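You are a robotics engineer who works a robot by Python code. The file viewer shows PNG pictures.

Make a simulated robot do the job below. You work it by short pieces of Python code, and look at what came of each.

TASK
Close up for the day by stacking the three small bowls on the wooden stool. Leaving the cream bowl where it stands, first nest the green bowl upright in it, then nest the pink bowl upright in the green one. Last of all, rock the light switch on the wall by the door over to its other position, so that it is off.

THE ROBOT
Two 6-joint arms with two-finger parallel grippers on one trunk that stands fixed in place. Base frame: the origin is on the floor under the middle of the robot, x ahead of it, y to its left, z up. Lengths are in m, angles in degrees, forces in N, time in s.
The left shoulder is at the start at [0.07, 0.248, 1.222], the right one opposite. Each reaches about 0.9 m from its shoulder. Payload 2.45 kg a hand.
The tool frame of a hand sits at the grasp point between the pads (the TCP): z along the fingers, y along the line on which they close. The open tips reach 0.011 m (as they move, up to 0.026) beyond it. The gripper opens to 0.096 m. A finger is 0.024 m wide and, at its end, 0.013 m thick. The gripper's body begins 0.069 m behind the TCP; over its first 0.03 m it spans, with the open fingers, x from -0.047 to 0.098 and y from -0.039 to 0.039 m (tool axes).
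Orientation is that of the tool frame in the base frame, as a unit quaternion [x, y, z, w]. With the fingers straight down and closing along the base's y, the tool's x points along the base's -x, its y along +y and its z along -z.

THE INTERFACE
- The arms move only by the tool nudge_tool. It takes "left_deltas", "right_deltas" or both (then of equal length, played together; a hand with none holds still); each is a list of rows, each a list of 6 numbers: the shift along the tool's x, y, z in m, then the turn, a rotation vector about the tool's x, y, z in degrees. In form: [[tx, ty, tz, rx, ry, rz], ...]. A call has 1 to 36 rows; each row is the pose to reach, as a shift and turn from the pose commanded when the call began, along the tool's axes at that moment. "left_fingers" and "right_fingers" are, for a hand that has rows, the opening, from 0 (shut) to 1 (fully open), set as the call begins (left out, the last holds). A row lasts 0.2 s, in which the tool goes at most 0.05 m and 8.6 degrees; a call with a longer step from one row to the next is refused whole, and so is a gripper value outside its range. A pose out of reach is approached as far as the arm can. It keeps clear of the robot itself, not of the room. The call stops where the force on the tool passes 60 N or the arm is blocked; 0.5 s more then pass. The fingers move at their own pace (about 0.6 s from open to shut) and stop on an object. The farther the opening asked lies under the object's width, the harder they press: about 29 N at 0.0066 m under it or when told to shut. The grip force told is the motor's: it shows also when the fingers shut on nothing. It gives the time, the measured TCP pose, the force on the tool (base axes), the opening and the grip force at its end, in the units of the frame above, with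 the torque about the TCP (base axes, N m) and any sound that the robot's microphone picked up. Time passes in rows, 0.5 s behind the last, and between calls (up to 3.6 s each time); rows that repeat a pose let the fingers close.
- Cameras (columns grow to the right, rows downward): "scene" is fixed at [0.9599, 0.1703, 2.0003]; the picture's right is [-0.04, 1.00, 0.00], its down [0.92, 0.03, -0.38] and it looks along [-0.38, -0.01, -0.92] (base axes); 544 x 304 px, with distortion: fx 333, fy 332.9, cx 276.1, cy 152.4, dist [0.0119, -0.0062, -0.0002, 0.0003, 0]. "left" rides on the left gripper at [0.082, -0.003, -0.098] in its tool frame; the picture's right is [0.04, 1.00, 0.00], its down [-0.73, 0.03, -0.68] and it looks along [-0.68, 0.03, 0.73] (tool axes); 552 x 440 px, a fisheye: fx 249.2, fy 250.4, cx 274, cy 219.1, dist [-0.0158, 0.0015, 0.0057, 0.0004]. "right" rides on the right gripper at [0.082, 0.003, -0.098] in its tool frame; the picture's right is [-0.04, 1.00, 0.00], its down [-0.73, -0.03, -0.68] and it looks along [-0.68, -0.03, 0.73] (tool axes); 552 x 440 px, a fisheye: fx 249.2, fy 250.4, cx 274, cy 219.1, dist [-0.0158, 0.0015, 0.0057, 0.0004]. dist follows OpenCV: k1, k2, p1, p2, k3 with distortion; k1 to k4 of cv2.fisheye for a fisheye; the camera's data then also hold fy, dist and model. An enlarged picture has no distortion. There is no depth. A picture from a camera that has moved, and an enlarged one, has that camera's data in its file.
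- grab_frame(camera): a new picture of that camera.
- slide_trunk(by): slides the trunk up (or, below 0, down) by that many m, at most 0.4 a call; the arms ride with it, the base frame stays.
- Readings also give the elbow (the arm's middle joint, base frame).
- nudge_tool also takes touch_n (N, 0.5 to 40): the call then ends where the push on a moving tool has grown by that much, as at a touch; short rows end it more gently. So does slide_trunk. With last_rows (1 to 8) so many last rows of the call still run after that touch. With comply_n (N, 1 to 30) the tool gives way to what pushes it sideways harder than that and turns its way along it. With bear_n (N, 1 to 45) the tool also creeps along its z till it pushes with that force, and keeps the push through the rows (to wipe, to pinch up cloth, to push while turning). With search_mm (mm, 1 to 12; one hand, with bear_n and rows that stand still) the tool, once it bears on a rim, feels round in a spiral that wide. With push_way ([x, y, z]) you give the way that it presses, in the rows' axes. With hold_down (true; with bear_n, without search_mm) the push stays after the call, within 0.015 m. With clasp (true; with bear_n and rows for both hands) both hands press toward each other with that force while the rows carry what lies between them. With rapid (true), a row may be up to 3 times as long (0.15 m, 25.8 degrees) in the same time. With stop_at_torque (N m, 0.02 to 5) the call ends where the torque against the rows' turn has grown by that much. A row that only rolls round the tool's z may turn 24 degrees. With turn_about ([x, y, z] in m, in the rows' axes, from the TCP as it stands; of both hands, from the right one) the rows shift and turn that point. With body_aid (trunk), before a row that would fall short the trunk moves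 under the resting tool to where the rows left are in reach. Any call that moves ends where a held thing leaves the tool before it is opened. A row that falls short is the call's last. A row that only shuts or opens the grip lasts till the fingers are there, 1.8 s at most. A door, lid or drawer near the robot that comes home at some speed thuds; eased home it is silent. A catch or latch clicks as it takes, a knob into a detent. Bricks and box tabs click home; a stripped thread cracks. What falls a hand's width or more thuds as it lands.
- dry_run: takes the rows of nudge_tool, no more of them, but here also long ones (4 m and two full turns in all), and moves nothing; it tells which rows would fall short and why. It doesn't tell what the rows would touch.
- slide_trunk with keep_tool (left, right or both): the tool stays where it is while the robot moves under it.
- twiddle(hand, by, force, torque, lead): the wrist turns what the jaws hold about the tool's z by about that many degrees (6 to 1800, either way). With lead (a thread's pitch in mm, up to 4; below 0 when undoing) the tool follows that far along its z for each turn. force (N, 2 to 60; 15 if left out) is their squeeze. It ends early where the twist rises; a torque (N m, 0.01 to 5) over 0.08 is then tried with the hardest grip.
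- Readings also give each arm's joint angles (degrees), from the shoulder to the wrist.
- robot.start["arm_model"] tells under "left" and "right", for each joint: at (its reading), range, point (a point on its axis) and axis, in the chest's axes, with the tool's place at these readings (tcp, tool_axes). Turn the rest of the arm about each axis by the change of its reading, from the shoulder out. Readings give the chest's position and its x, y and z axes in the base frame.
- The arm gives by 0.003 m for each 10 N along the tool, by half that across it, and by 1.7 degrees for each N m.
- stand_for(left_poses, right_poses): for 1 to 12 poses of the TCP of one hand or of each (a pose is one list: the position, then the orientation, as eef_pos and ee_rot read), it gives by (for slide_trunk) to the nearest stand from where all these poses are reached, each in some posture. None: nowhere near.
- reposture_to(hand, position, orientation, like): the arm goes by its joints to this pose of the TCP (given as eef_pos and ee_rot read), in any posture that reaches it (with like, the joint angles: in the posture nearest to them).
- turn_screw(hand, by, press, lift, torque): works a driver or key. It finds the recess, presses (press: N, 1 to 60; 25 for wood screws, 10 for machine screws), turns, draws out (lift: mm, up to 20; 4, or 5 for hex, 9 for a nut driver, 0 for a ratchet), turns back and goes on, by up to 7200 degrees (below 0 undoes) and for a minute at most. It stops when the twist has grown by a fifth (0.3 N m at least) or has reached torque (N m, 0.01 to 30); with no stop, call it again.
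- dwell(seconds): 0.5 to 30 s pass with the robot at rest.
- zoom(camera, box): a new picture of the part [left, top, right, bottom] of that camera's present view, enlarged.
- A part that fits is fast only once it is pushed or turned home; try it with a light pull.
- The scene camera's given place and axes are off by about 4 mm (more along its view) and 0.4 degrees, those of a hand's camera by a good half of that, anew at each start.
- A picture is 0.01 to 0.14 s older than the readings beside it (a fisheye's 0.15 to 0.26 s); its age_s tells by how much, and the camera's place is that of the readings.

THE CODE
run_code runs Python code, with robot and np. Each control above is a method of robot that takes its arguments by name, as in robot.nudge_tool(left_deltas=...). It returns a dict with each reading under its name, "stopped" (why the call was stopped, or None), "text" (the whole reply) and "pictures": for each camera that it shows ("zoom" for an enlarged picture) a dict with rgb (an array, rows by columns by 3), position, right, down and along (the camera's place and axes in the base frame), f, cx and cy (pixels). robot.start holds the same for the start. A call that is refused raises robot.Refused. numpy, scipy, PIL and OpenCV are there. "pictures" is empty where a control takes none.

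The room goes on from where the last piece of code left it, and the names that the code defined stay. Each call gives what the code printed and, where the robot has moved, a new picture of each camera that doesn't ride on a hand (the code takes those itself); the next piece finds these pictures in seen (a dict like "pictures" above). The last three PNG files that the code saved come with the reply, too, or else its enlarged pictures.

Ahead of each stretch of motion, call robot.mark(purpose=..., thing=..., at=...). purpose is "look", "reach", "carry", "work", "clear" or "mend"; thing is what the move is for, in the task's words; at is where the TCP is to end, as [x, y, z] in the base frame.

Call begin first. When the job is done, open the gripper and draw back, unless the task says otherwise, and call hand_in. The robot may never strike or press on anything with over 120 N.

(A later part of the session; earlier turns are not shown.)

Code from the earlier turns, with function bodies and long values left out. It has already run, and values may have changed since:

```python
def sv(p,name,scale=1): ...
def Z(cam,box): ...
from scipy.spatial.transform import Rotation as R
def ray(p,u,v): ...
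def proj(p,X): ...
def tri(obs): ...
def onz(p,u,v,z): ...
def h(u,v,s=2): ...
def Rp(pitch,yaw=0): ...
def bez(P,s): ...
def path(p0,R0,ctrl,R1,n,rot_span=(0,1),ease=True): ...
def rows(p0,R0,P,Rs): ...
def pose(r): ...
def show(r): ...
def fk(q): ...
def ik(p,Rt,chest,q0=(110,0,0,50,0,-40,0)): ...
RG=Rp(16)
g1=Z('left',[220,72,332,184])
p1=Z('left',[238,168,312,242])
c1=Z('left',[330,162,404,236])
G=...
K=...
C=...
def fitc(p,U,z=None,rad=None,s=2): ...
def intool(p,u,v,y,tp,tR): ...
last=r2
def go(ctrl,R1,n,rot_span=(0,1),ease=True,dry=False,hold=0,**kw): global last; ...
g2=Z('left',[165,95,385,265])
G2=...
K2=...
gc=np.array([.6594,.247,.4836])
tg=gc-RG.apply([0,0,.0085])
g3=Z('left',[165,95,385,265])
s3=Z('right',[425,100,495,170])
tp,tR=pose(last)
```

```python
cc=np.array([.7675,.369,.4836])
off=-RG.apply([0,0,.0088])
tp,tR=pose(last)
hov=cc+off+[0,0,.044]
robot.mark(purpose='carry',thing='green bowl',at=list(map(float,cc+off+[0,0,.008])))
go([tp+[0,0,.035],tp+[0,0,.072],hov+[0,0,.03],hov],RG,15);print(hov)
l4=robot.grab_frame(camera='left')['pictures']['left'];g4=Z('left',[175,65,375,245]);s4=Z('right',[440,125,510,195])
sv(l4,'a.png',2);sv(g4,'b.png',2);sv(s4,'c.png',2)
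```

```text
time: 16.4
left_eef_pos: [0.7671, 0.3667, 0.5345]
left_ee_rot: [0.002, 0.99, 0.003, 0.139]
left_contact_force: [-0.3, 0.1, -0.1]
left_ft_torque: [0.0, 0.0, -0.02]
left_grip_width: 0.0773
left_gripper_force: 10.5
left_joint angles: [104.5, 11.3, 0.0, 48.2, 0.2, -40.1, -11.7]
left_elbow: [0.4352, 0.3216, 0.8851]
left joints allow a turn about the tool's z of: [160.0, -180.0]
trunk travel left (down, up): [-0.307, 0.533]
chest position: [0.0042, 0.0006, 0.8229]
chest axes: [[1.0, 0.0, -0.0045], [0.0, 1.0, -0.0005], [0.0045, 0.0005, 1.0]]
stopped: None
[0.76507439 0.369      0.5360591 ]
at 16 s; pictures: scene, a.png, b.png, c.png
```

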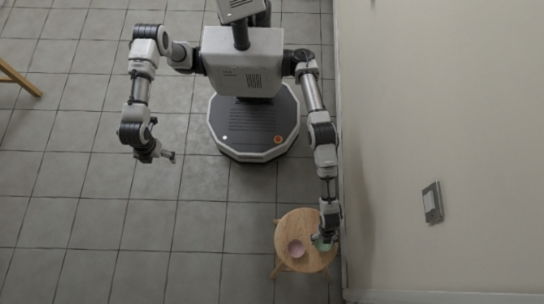

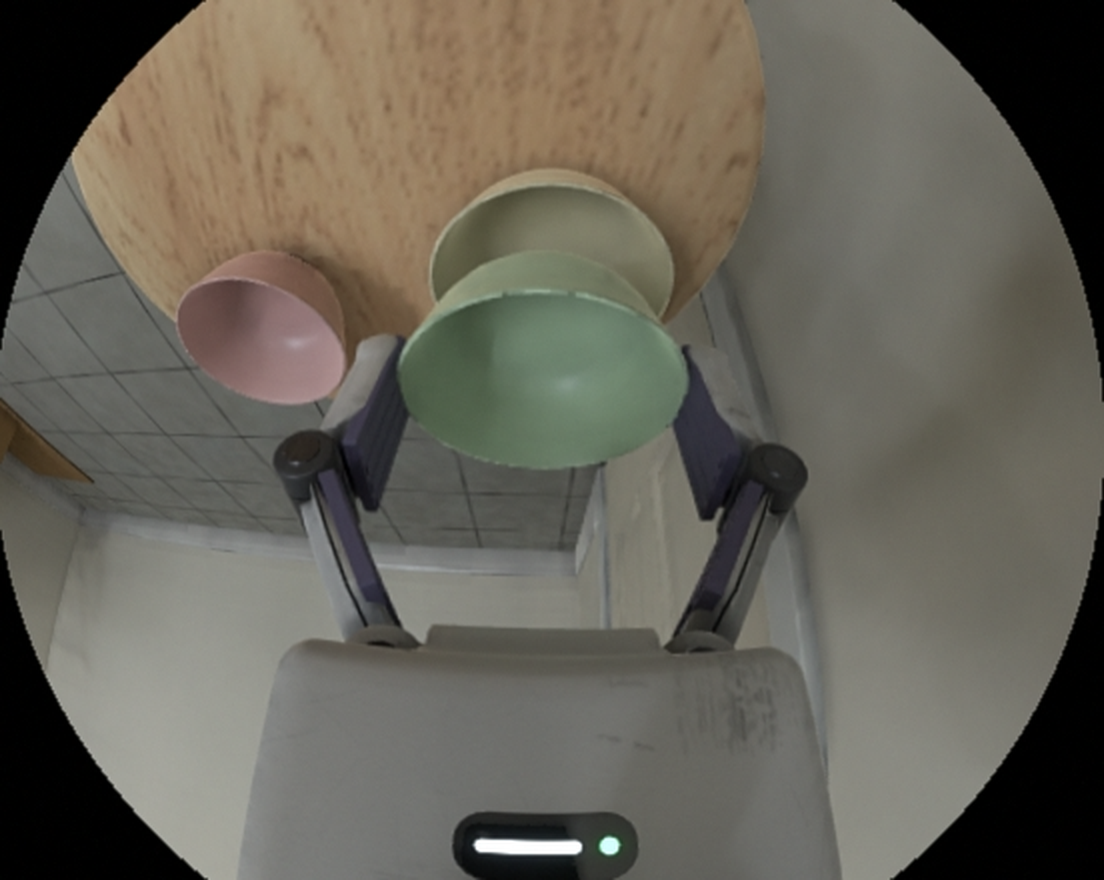

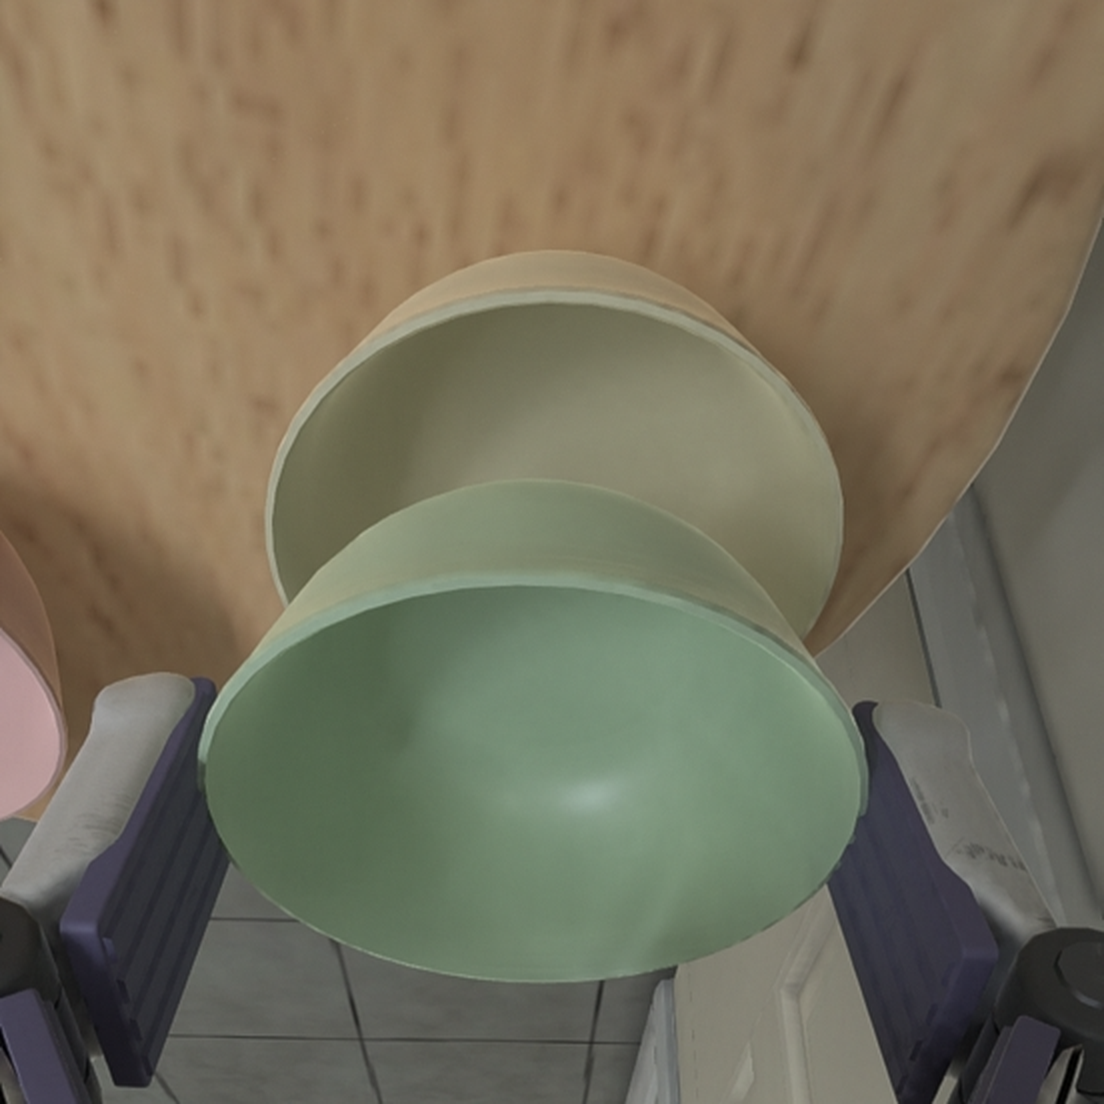

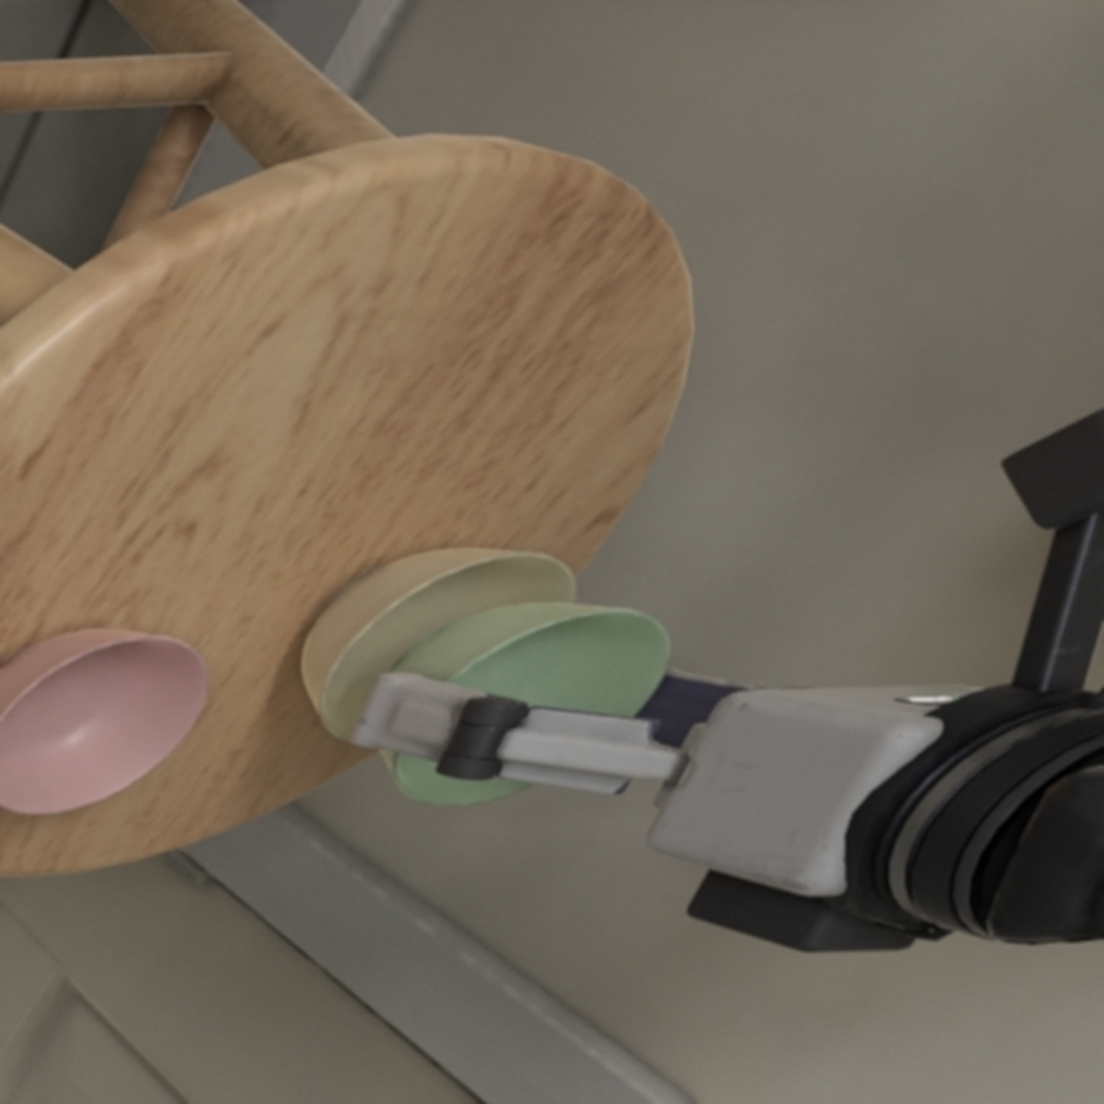

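```python
C4=[(283,603),(265,520),(282,445),(330,375),(400,325),(480,297),(560,290),(650,301),(740,341),(805,405),(843,505),(835,580),(805,638)]
G4=[(198,765),(215,695),(280,632),(390,588),(530,572),(660,588),(780,641),(845,705),(868,780),(830,875),(770,930),(660,970),(545,982),(420,968),(310,926),(235,865)]
print(fitc(g4,C4,rad=.0394),fitc(g4,G4,rad=.0394),fitc(g4,C4,z=.4836))
p4=Z('left',[80,115,180,215]);sv(p4,'a.png',2)
```

```text
(array([0.7658, 0.3676, 0.4851]), np.float64(0.0002)) (array([0.7673, 0.3654, 0.528 ]), np.float64(0.0008)) (array([0.7672, 0.3676, 0.0399]), np.float64(0.0002))
at 16 s; pictures: a.png
```

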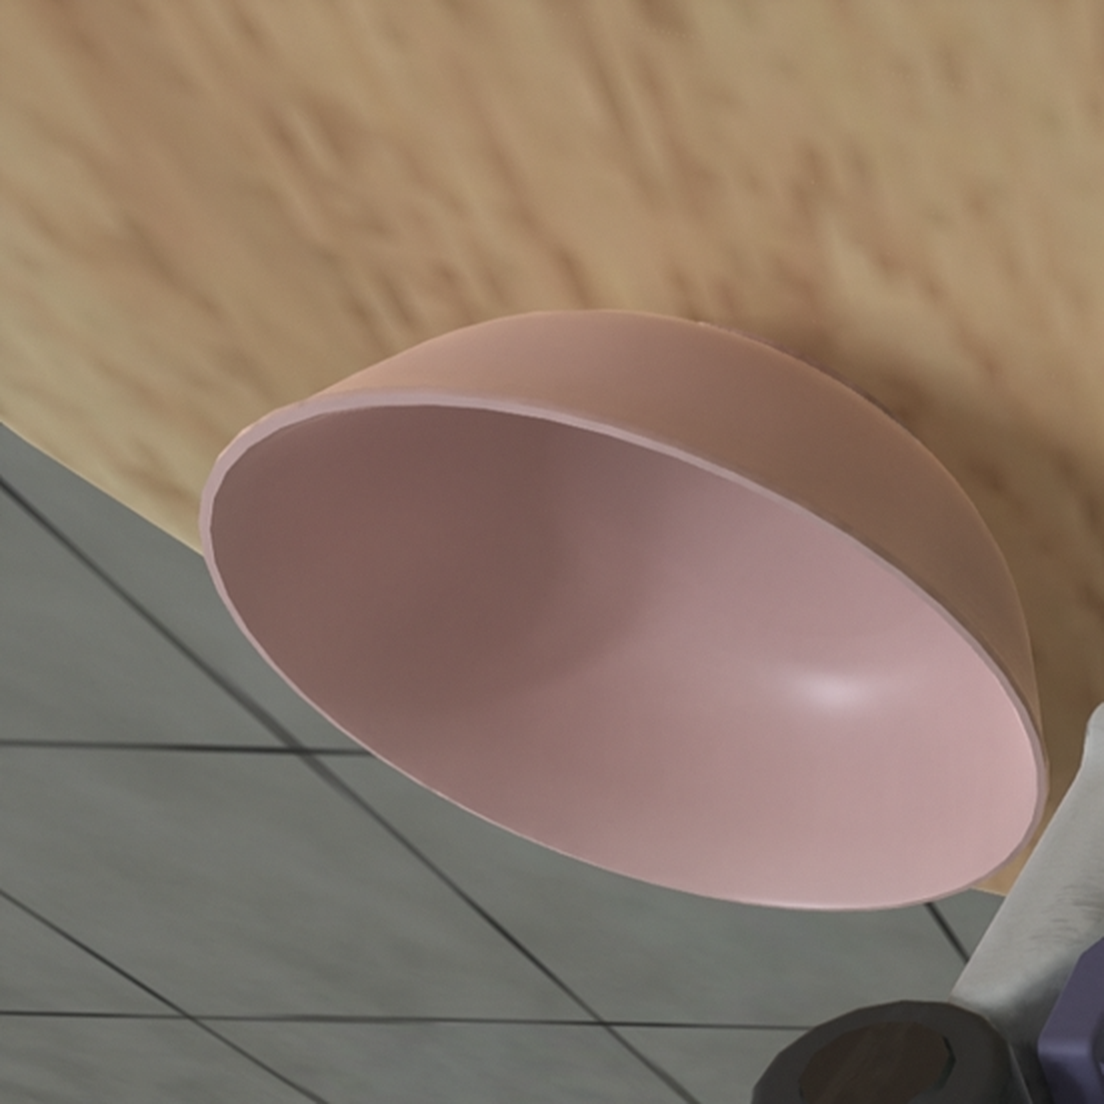

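```python
def lower(dxy,dz_list,touch=3):
    global last
    p0,R0=pose(last)
    P=np.array([p0+np.r_[np.array(dxy)*min(1,(i+1)/3),-d] for i,d in enumerate(dz_list)])
    last=robot.nudge_tool(left_deltas=rows(p0,R0,P,R.concatenate([R0]*len(P))),touch_n=touch);show(last);print('stopped:',last['stopped'])
tp,tR=pose(last)
robot.mark(purpose='carry',thing='green bowl',at=list(map(float,tp+[-.0015,.0022,-.035])))
lower([-.0015,.0022],[.005,.010,.015,.020,.024,.027,.029,.0305,.032,.0335,.035,.0365,.038,.0395])
g5=Z('left',[175,80,375,260]);s5=Z('right',[440,130,500,190])
sv(g5,'b.png',2);sv(s5,'c.png',2)
```

```text
time: 19.0
left_eef_pos: [0.765, 0.3701, 0.5051]
left_ee_rot: [0.002, 0.99, 0.002, 0.139]
left_contact_force: [0.2, -1.4, 1.1]
left_ft_torque: [-0.02, -0.03, 0.02]
left_grip_width: 0.0773
left_gripper_force: 11.1
left_joint angles: [101.1, 11.4, 0.0, 46.6, 1.4, -38.4, -12.8]
left_elbow: [0.434, 0.3217, 0.8619]
left joints allow a turn about the tool's z of: [160.0, -180.0]
trunk travel left (down, up): [-0.307, 0.533]
chest position: [0.0041, 0.0006, 0.8228]
chest axes: [[1.0, 0.0, -0.0044], [0.0, 1.0, -0.0004], [0.0044, 0.0004, 1.0]]
stopped in row 10 (left hand): the force on the tool changed by as much as was asked; the commanded pose now lies on the row's line, as far along as the tool got
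stopped: stopped in row 10 (left hand): the force on the tool changed by as much as was asked; the commanded pose now lies on the row's line, as far along as the tool got
at 19 s; pictures: scene, b.png, c.png
```

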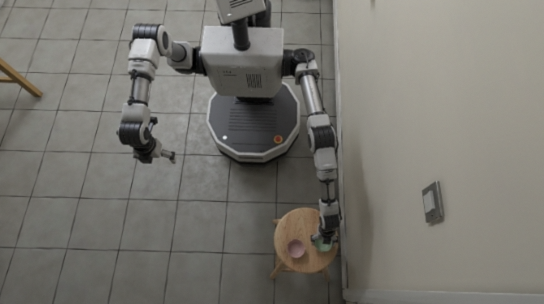

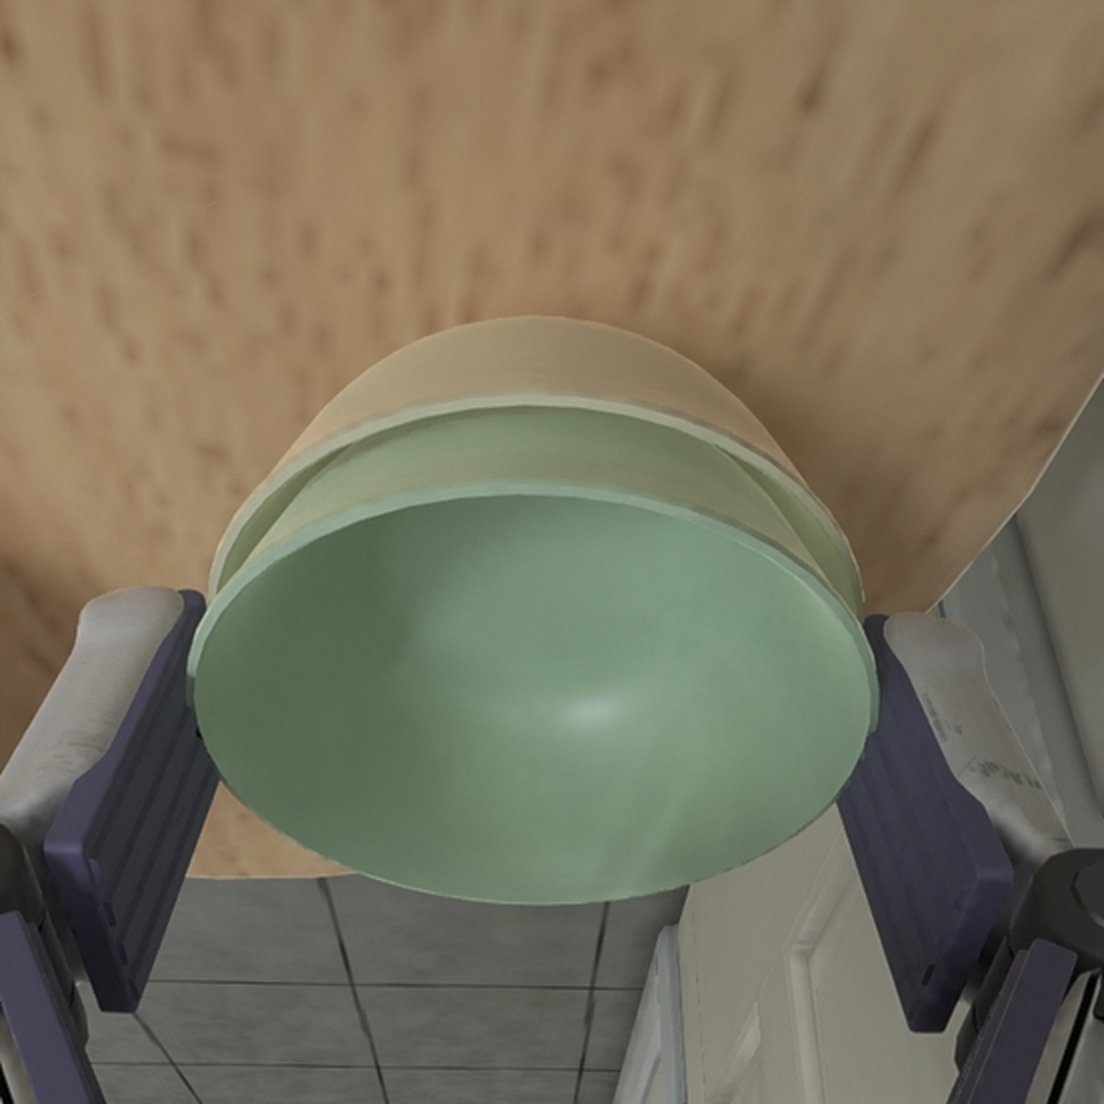

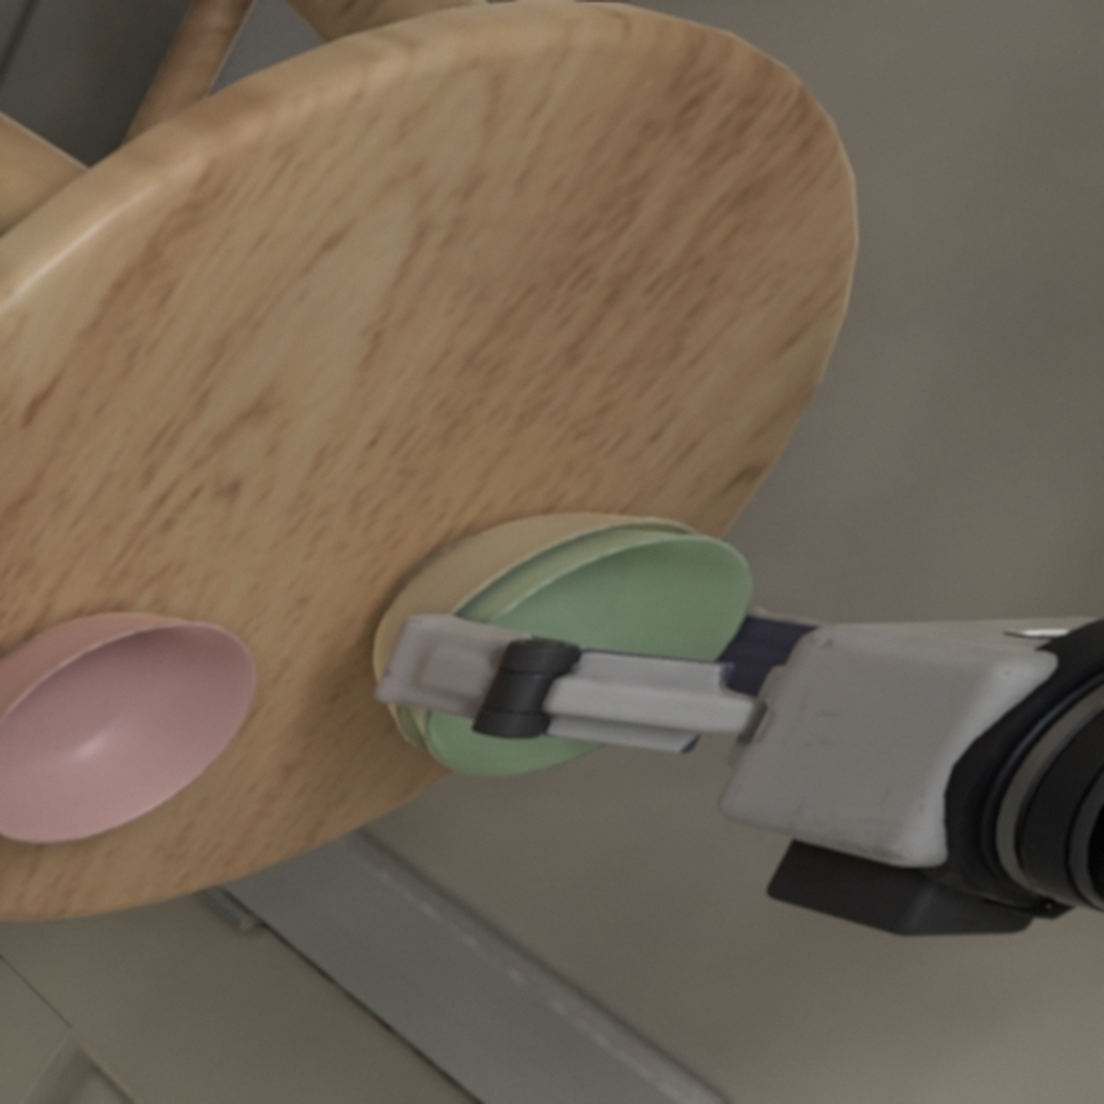

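```python
K4=[(199,520),(220,455),(290,406),(410,391),(560,410),(720,465),(880,555),(1000,665),(1048,780),(1020,850),(930,898),(830,910),(660,886),(480,815),(330,720),(230,615)]
print(fitc(p4,K4,rad=.0394),fitc(p4,K4,z=.484))
def go2(ctrl,R1,n,pre_hold=0,rot_span=(0,1),dry=False,**kw):
    global last
    p0,R0=pose(last)
    P,Rs=path(p0,R0,ctrl,R1,n,rot_span)
    rw=[[0.]*6]*pre_hold+rows(p0,R0,P,Rs)
    d=robot.dry_run(left_deltas=rw)['text']
    if dry or 'every row' not in d: print(d);print(P.round(4));return P,Rs
    last=robot.nudge_tool(left_deltas=rw,**kw);show(last);print('stopped:',last['stopped'])
RK=Rp(20)
kc=np.array([.794,.2512,.4838]);tk=kc-RK.apply([0,0,.0095])
tp,tR=pose(last)
ctrl=[tp+[0,0,.025],tp+[0,0,.052],tk+[-.003,0,.07],tk+[0,0,.035],tk]
robot.mark(purpose='clear',thing='green bowl',at=list(map(float,tp)))
last=robot.nudge_tool(left_deltas=[[0.]*6],left_fingers=1.0);show(last)
g6=Z('left',[175,80,375,260]);sv(g6,'a.png',2)
tp,tR=pose(last)
ctrl=[tp+[0,0,.025],tp+[0,0,.052],tk+[-.003,0,.07],tk+[0,0,.035],tk]
if last['left_grip_width']>.09:
    robot.mark(purpose='reach',thing='pink bowl',at=list(map(float,tk)))
    go2(ctrl,RK,15);print(tk)
    k6=Z('left',[165,95,385,265]);s6=Z('left',[330,90,500,240]);sv(k6,'b.png',2);sv(s6,'c.png',2)
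```

```text
(array([0.7933, 0.2495, 0.4853]), np.float64(0.0004)) (array([0.7948, 0.2482, 0.0398]), np.float64(0.0004))
time: 19.6
left_eef_pos: [0.7645, 0.3698, 0.5056]
left_ee_rot: [0.002, 0.99, 0.002, 0.139]
left_contact_force: [0.0, -1.4, 1.2]
left_mean force: [0.25, 0.17, -0.13]
left_ft_torque: [-0.01, 0.03, -0.01]
left_grip_width: 0.096
left_gripper_force: 0.1
left_joint angles: [101.0, 11.4, 0.0, 46.5, 1.4, -38.5, -12.7]
left_elbow: [0.4365, 0.3218, 0.8616]
left joints allow a turn about the tool's z of: [160.0, -180.0]
trunk travel left (down, up): [-0.307, 0.533]
chest position: [0.0042, 0.0006, 0.8228]
chest axes: [[1.0, 0.0, -0.0045], [0.0, 1.0, -0.0005], [0.0045, 0.0005, 1.0]]
time: 22.9
left_eef_pos: [0.7907, 0.252, 0.4928]
left_ee_rot: [0.001, 0.985, 0.002, 0.172]
left_contact_force: [0.6, 0.1, 0.0]
left_ft_torque: [0.02, -0.01, 0.03]
left_grip_width: 0.096
left_gripper_force: 0.2
left_joint angles: [98.4, 0.3, 0.0, 44.1, -0.3, -34.3, -0.1]
left_elbow: [0.4455, 0.2496, 0.8502]
left joints allow a turn about the tool's z of: [170.0, -170.0]
trunk travel left (down, up): [-0.307, 0.533]
chest position: [0.0043, 0.0002, 0.8229]
chest axes: [[1.0, 0.0, -0.0046], [0.0, 1.0, 0.0], [0.0046, 0.0, 1.0]]
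stopped: None
[0.79075081 0.2512     0.49272708]
at 23 s; pictures: scene, a.png, b.png, c.png
```

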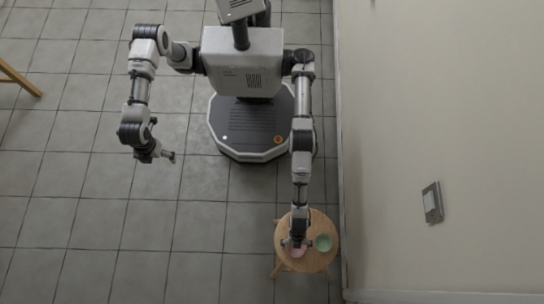

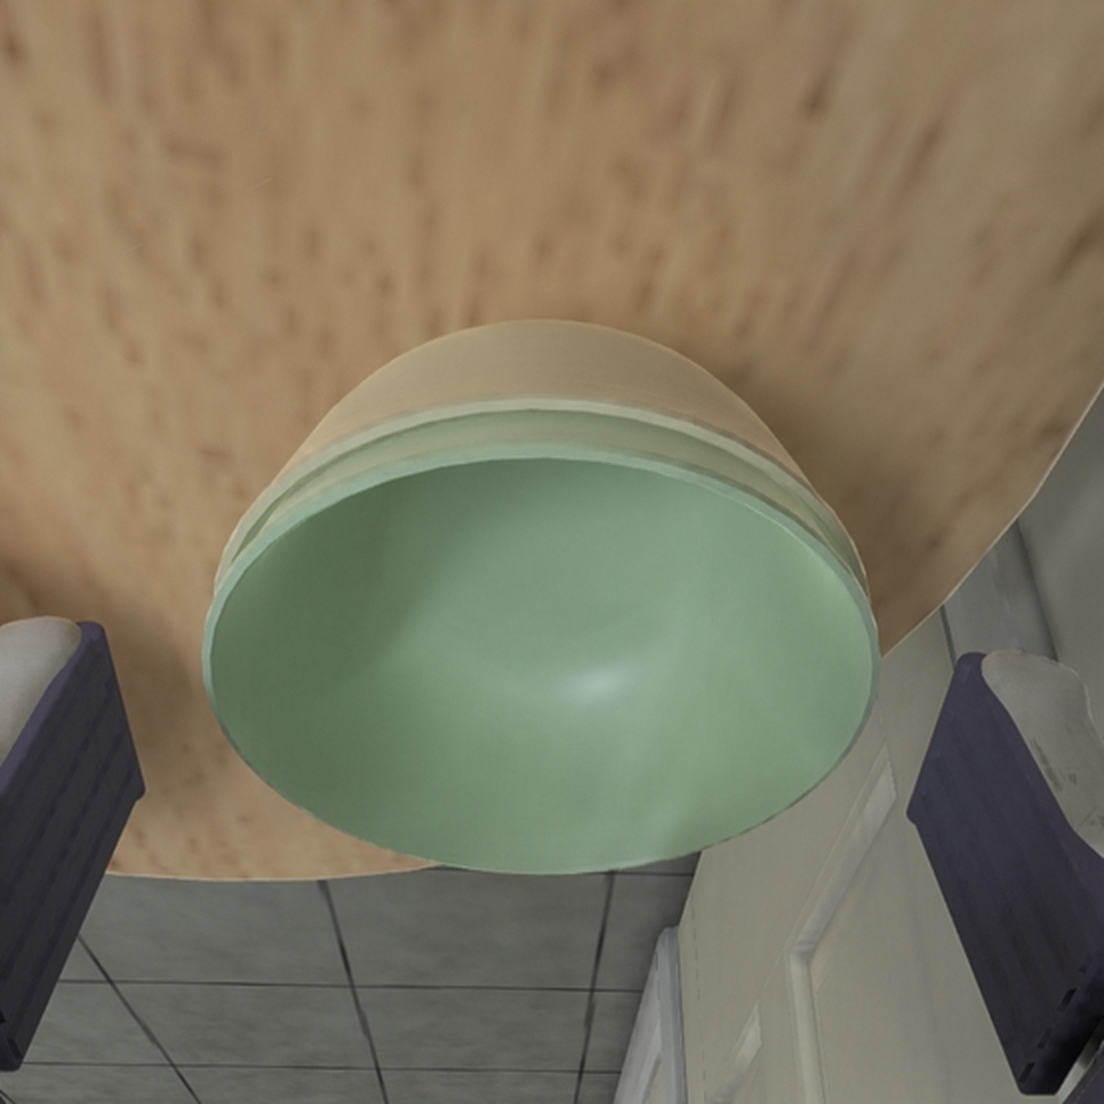

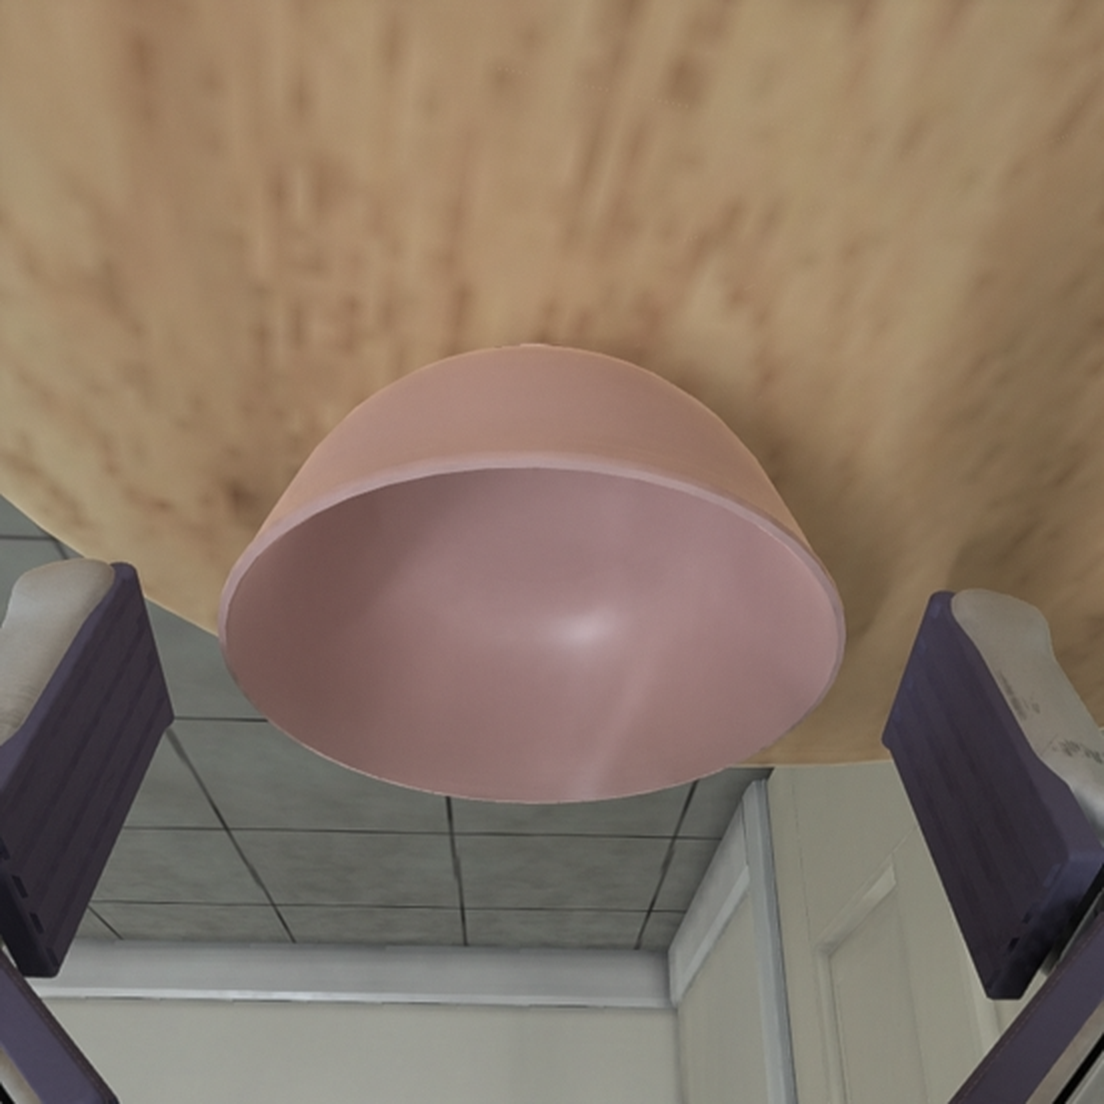

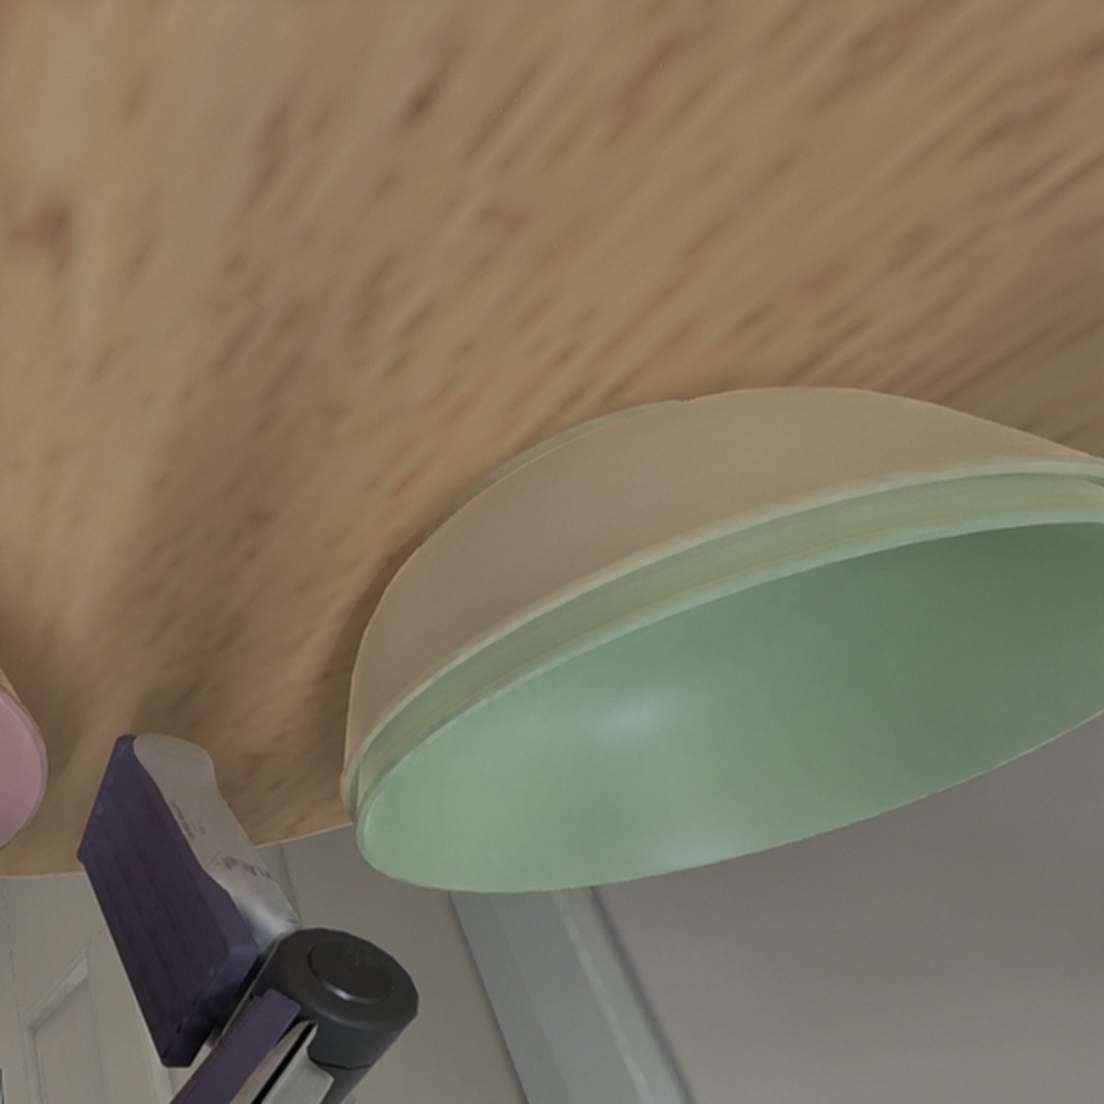

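```python
K6=[(218,625),(232,570),(290,513),(400,466),(530,452),(650,466),(760,512),(822,565),(845,635),(825,695),(760,750),(660,790),(545,803),(420,790),(320,755),(250,703)]
G6=[(202,660),(220,585),(290,510),(400,460),(540,442),(670,460),(780,512),(855,580),(880,670),(850,755),(780,815),(670,860),(550,875),(420,860),(310,815),(235,745)]
C6=[(218,570),(260,497),(330,441),(430,406),(535,396),(650,410),(750,451),(820,510),(860,570)]
kk=fitc(k6,K6,rad=.0394);print(kk,fitc(g6,G6,rad=.0394),fitc(g6,C6,rad=.0394))
tp,tR=pose(last);print(tR.inv().apply(kk[0]-tp))
```

```text
(array([0.7951, 0.25  , 0.4851]), np.float64(0.0004)) (array([0.7664, 0.3681, 0.4937]), np.float64(0.0005)) (array([0.7678, 0.3677, 0.4852]), np.float64(0.0003))
[-0.0015354  -0.00202733  0.00872826]
at 23 s; pictures: none, as the robot has not moved
```

```python
robot.mark(purpose='reach',thing='pink bowl',at=list(map(float,tp)))
last=robot.nudge_tool(left_deltas=[[0.]*6],left_fingers=.074/.096);show(last)
k7=Z('left',[165,95,385,265]);sv(k7,'a.png',2)
if .076<last['left_grip_width']<.08 and last['left_gripper_force']>8:
    tp,tR=pose(last)
    hov=tp+(np.array([.7664,.3681,.4937])-kk[0])+[0,0,.042]
    robot.mark(purpose='carry',thing='pink bowl',at=list(map(float,hov-[0,0,.032])))
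    go2([tp+[0,0,.04],tp+[0,0,.078],hov+[0,0,.028],hov],RK,14);print(hov)
    k8=Z('left',[175,65,375,245]);sv(k8,'b.png',2)
```

```text
time: 23.8
left_eef_pos: [0.7906, 0.2521, 0.493]
left_ee_rot: [-0.001, 0.984, -0.001, 0.176]
left_contact_force: [0.1, 0.3, 0.8]
left_mean force: [-0.1, 0.37, 0.97]
left_ft_torque: [0.02, 0.03, 0.0]
left_grip_width: 0.0787
left_gripper_force: 15.1
left_joint angles: [98.7, 0.4, 0.0, 44.8, 0.4, -33.4, -0.7]
left_elbow: [0.4431, 0.2524, 0.8487]
left joints allow a turn about the tool's z of: [170.0, -170.0]
trunk travel left (down, up): [-0.307, 0.533]
chest position: [0.0041, 0.0002, 0.8229]
chest axes: [[1.0, 0.0, -0.0044], [0.0, 1.0, 0.0], [0.0044, 0.0, 1.0]]
time: 27.1
left_eef_pos: [0.7624, 0.3694, 0.5425]
left_ee_rot: [0.0, 0.985, 0.002, 0.172]
left_contact_force: [0.1, 0.1, -0.5]
left_ft_torque: [0.0, -0.04, -0.03]
left_grip_width: 0.0787
left_gripper_force: 13.5
left_joint angles: [108.1, 12.0, 0.0, 55.8, 0.4, -32.3, -12.4]
left_elbow: [0.4292, 0.3288, 0.9062]
left joints allow a turn about the tool's z of: [160.0, -180.0]
trunk travel left (down, up): [-0.307, 0.533]
chest position: [0.0042, 0.0006, 0.8229]
chest axes: [[1.0, 0.0, -0.0045], [0.0, 1.0, -0.0005], [0.0045, 0.0005, 1.0]]
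stopped: None
[0.7619 0.3702 0.5436]
at 27 s; pictures: scene, a.png, b.png
```

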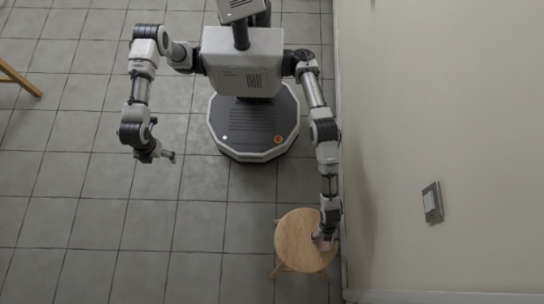

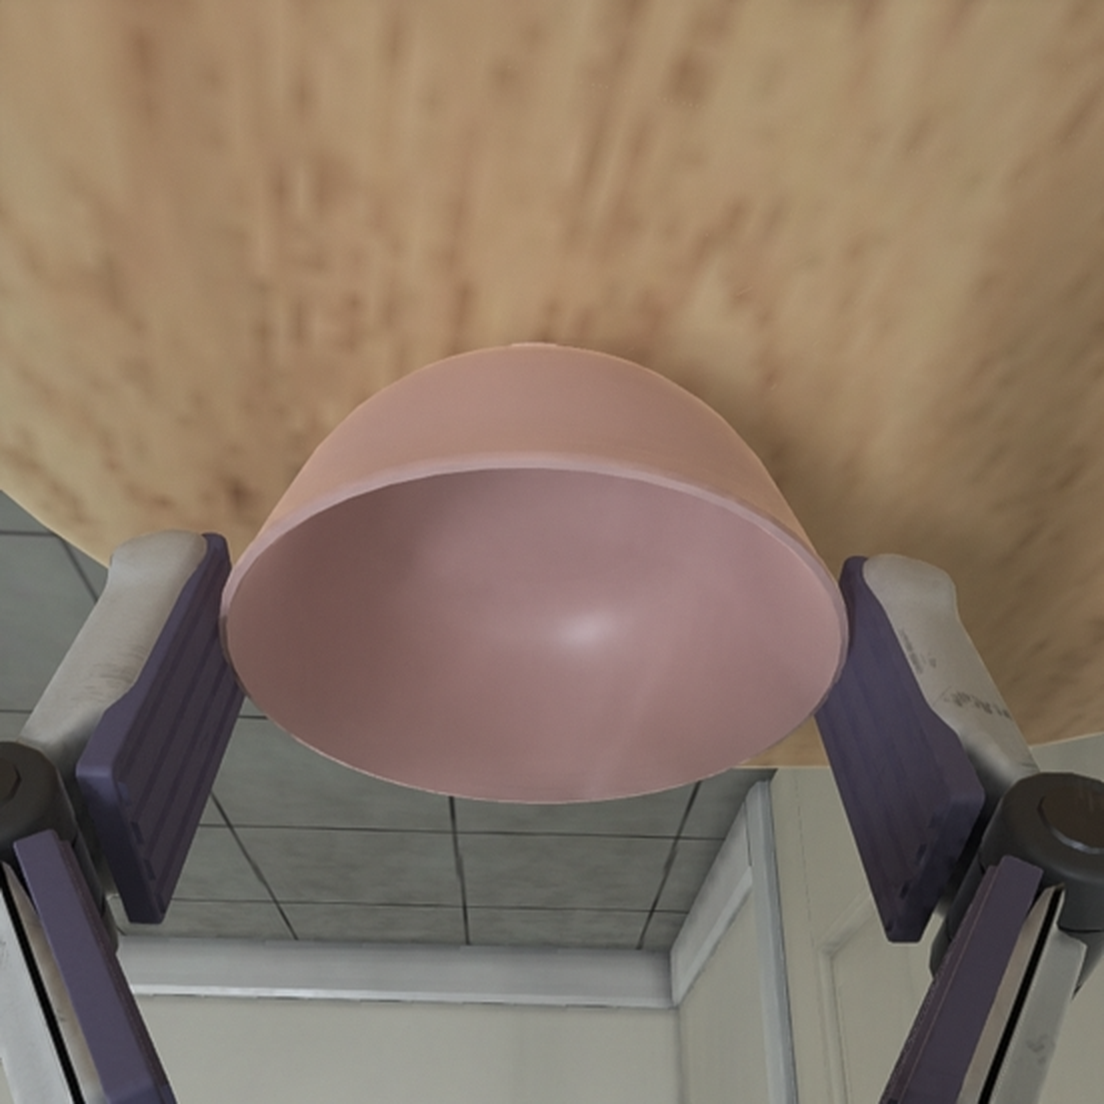

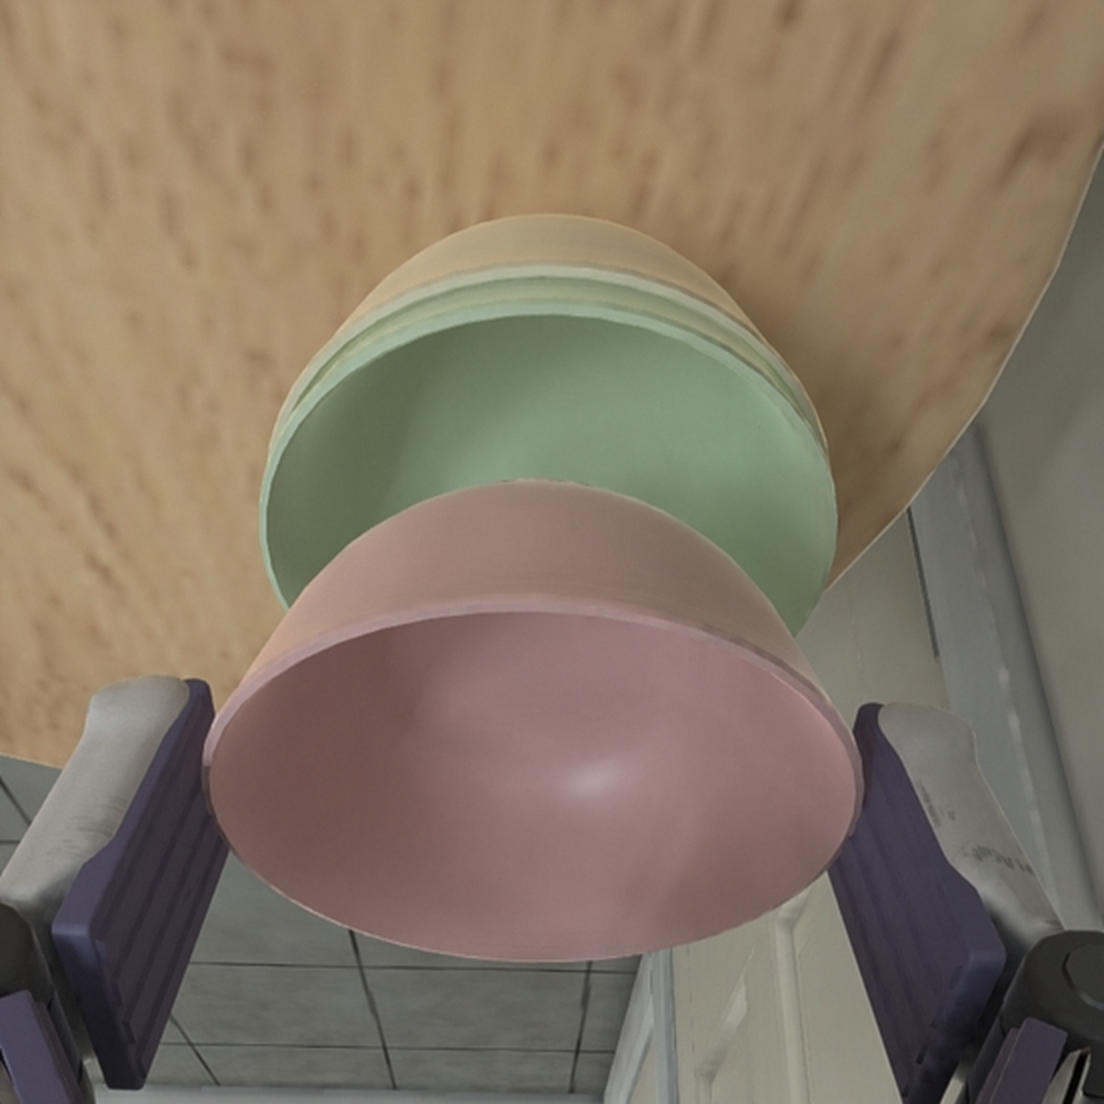

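```python
G8=[(285,608),(259,520),(275,450),(330,380),(400,332),(470,307),(545,299),(640,312),(730,352),(795,410),(836,500),(830,575),(797,635)]
K8=[(202,775),(220,710),(280,657),(390,612),(530,596),(660,613),(770,656),(840,720),(863,785),(830,865),(770,912),(660,950),(545,962),(420,950),(310,912),(235,855)]
a=fitc(k8,G8,rad=.0394);b=fitc(k8,K8,rad=.0394);d=a[0]-b[0];print(a,b,d)
if np.linalg.norm(d[:2])<.005:
    tp,tR=pose(last)
    robot.mark(purpose='carry',thing='pink bowl',at=list(map(float,tp+d+[0,0,.009])))
    lower(d[:2]*.8,[.005,.010,.015,.020,.024,.027,.029,.0305,.032,.0335,.035,.0365])
    k9=Z('left',[175,80,375,260]);sv(k9,'b.png',2)
```

```text
(array([0.7672, 0.3686, 0.4921]), np.float64(0.0003)) (array([0.768 , 0.367 , 0.5339]), np.float64(0.0003)) [-0.0008  0.0016 -0.0418]
time: 30.2
left_eef_pos: [0.7614, 0.3718, 0.5094]
left_ee_rot: [0.0, 0.985, 0.002, 0.171]
left_contact_force: [0.5, 0.5, -0.4]
left_ft_torque: [-0.02, 0.03, -0.03]
left_grip_width: 0.0787
left_gripper_force: 14.3
left_joint angles: [104.3, 12.1, 0.0, 54.0, 2.0, -30.5, -13.8]
left_elbow: [0.4319, 0.3258, 0.8841]
left joints allow a turn about the tool's z of: [160.0, -180.0]
trunk travel left (down, up): [-0.307, 0.533]
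chest position: [0.0041, 0.0005, 0.8228]
chest axes: [[1.0, 0.0, -0.0044], [0.0, 1.0, -0.0004], [0.0044, 0.0004, 1.0]]
stopped in row 12 (left hand): the force on the tool changed by as much as was asked; the commanded pose now lies on the row's line, as far along as the tool got
stopped: stopped in row 12 (left hand): the force on the tool changed by as much as was asked; the commanded pose now lies on the row's line, as far along as the tool got
at 30 s; pictures: scene, b.png
```

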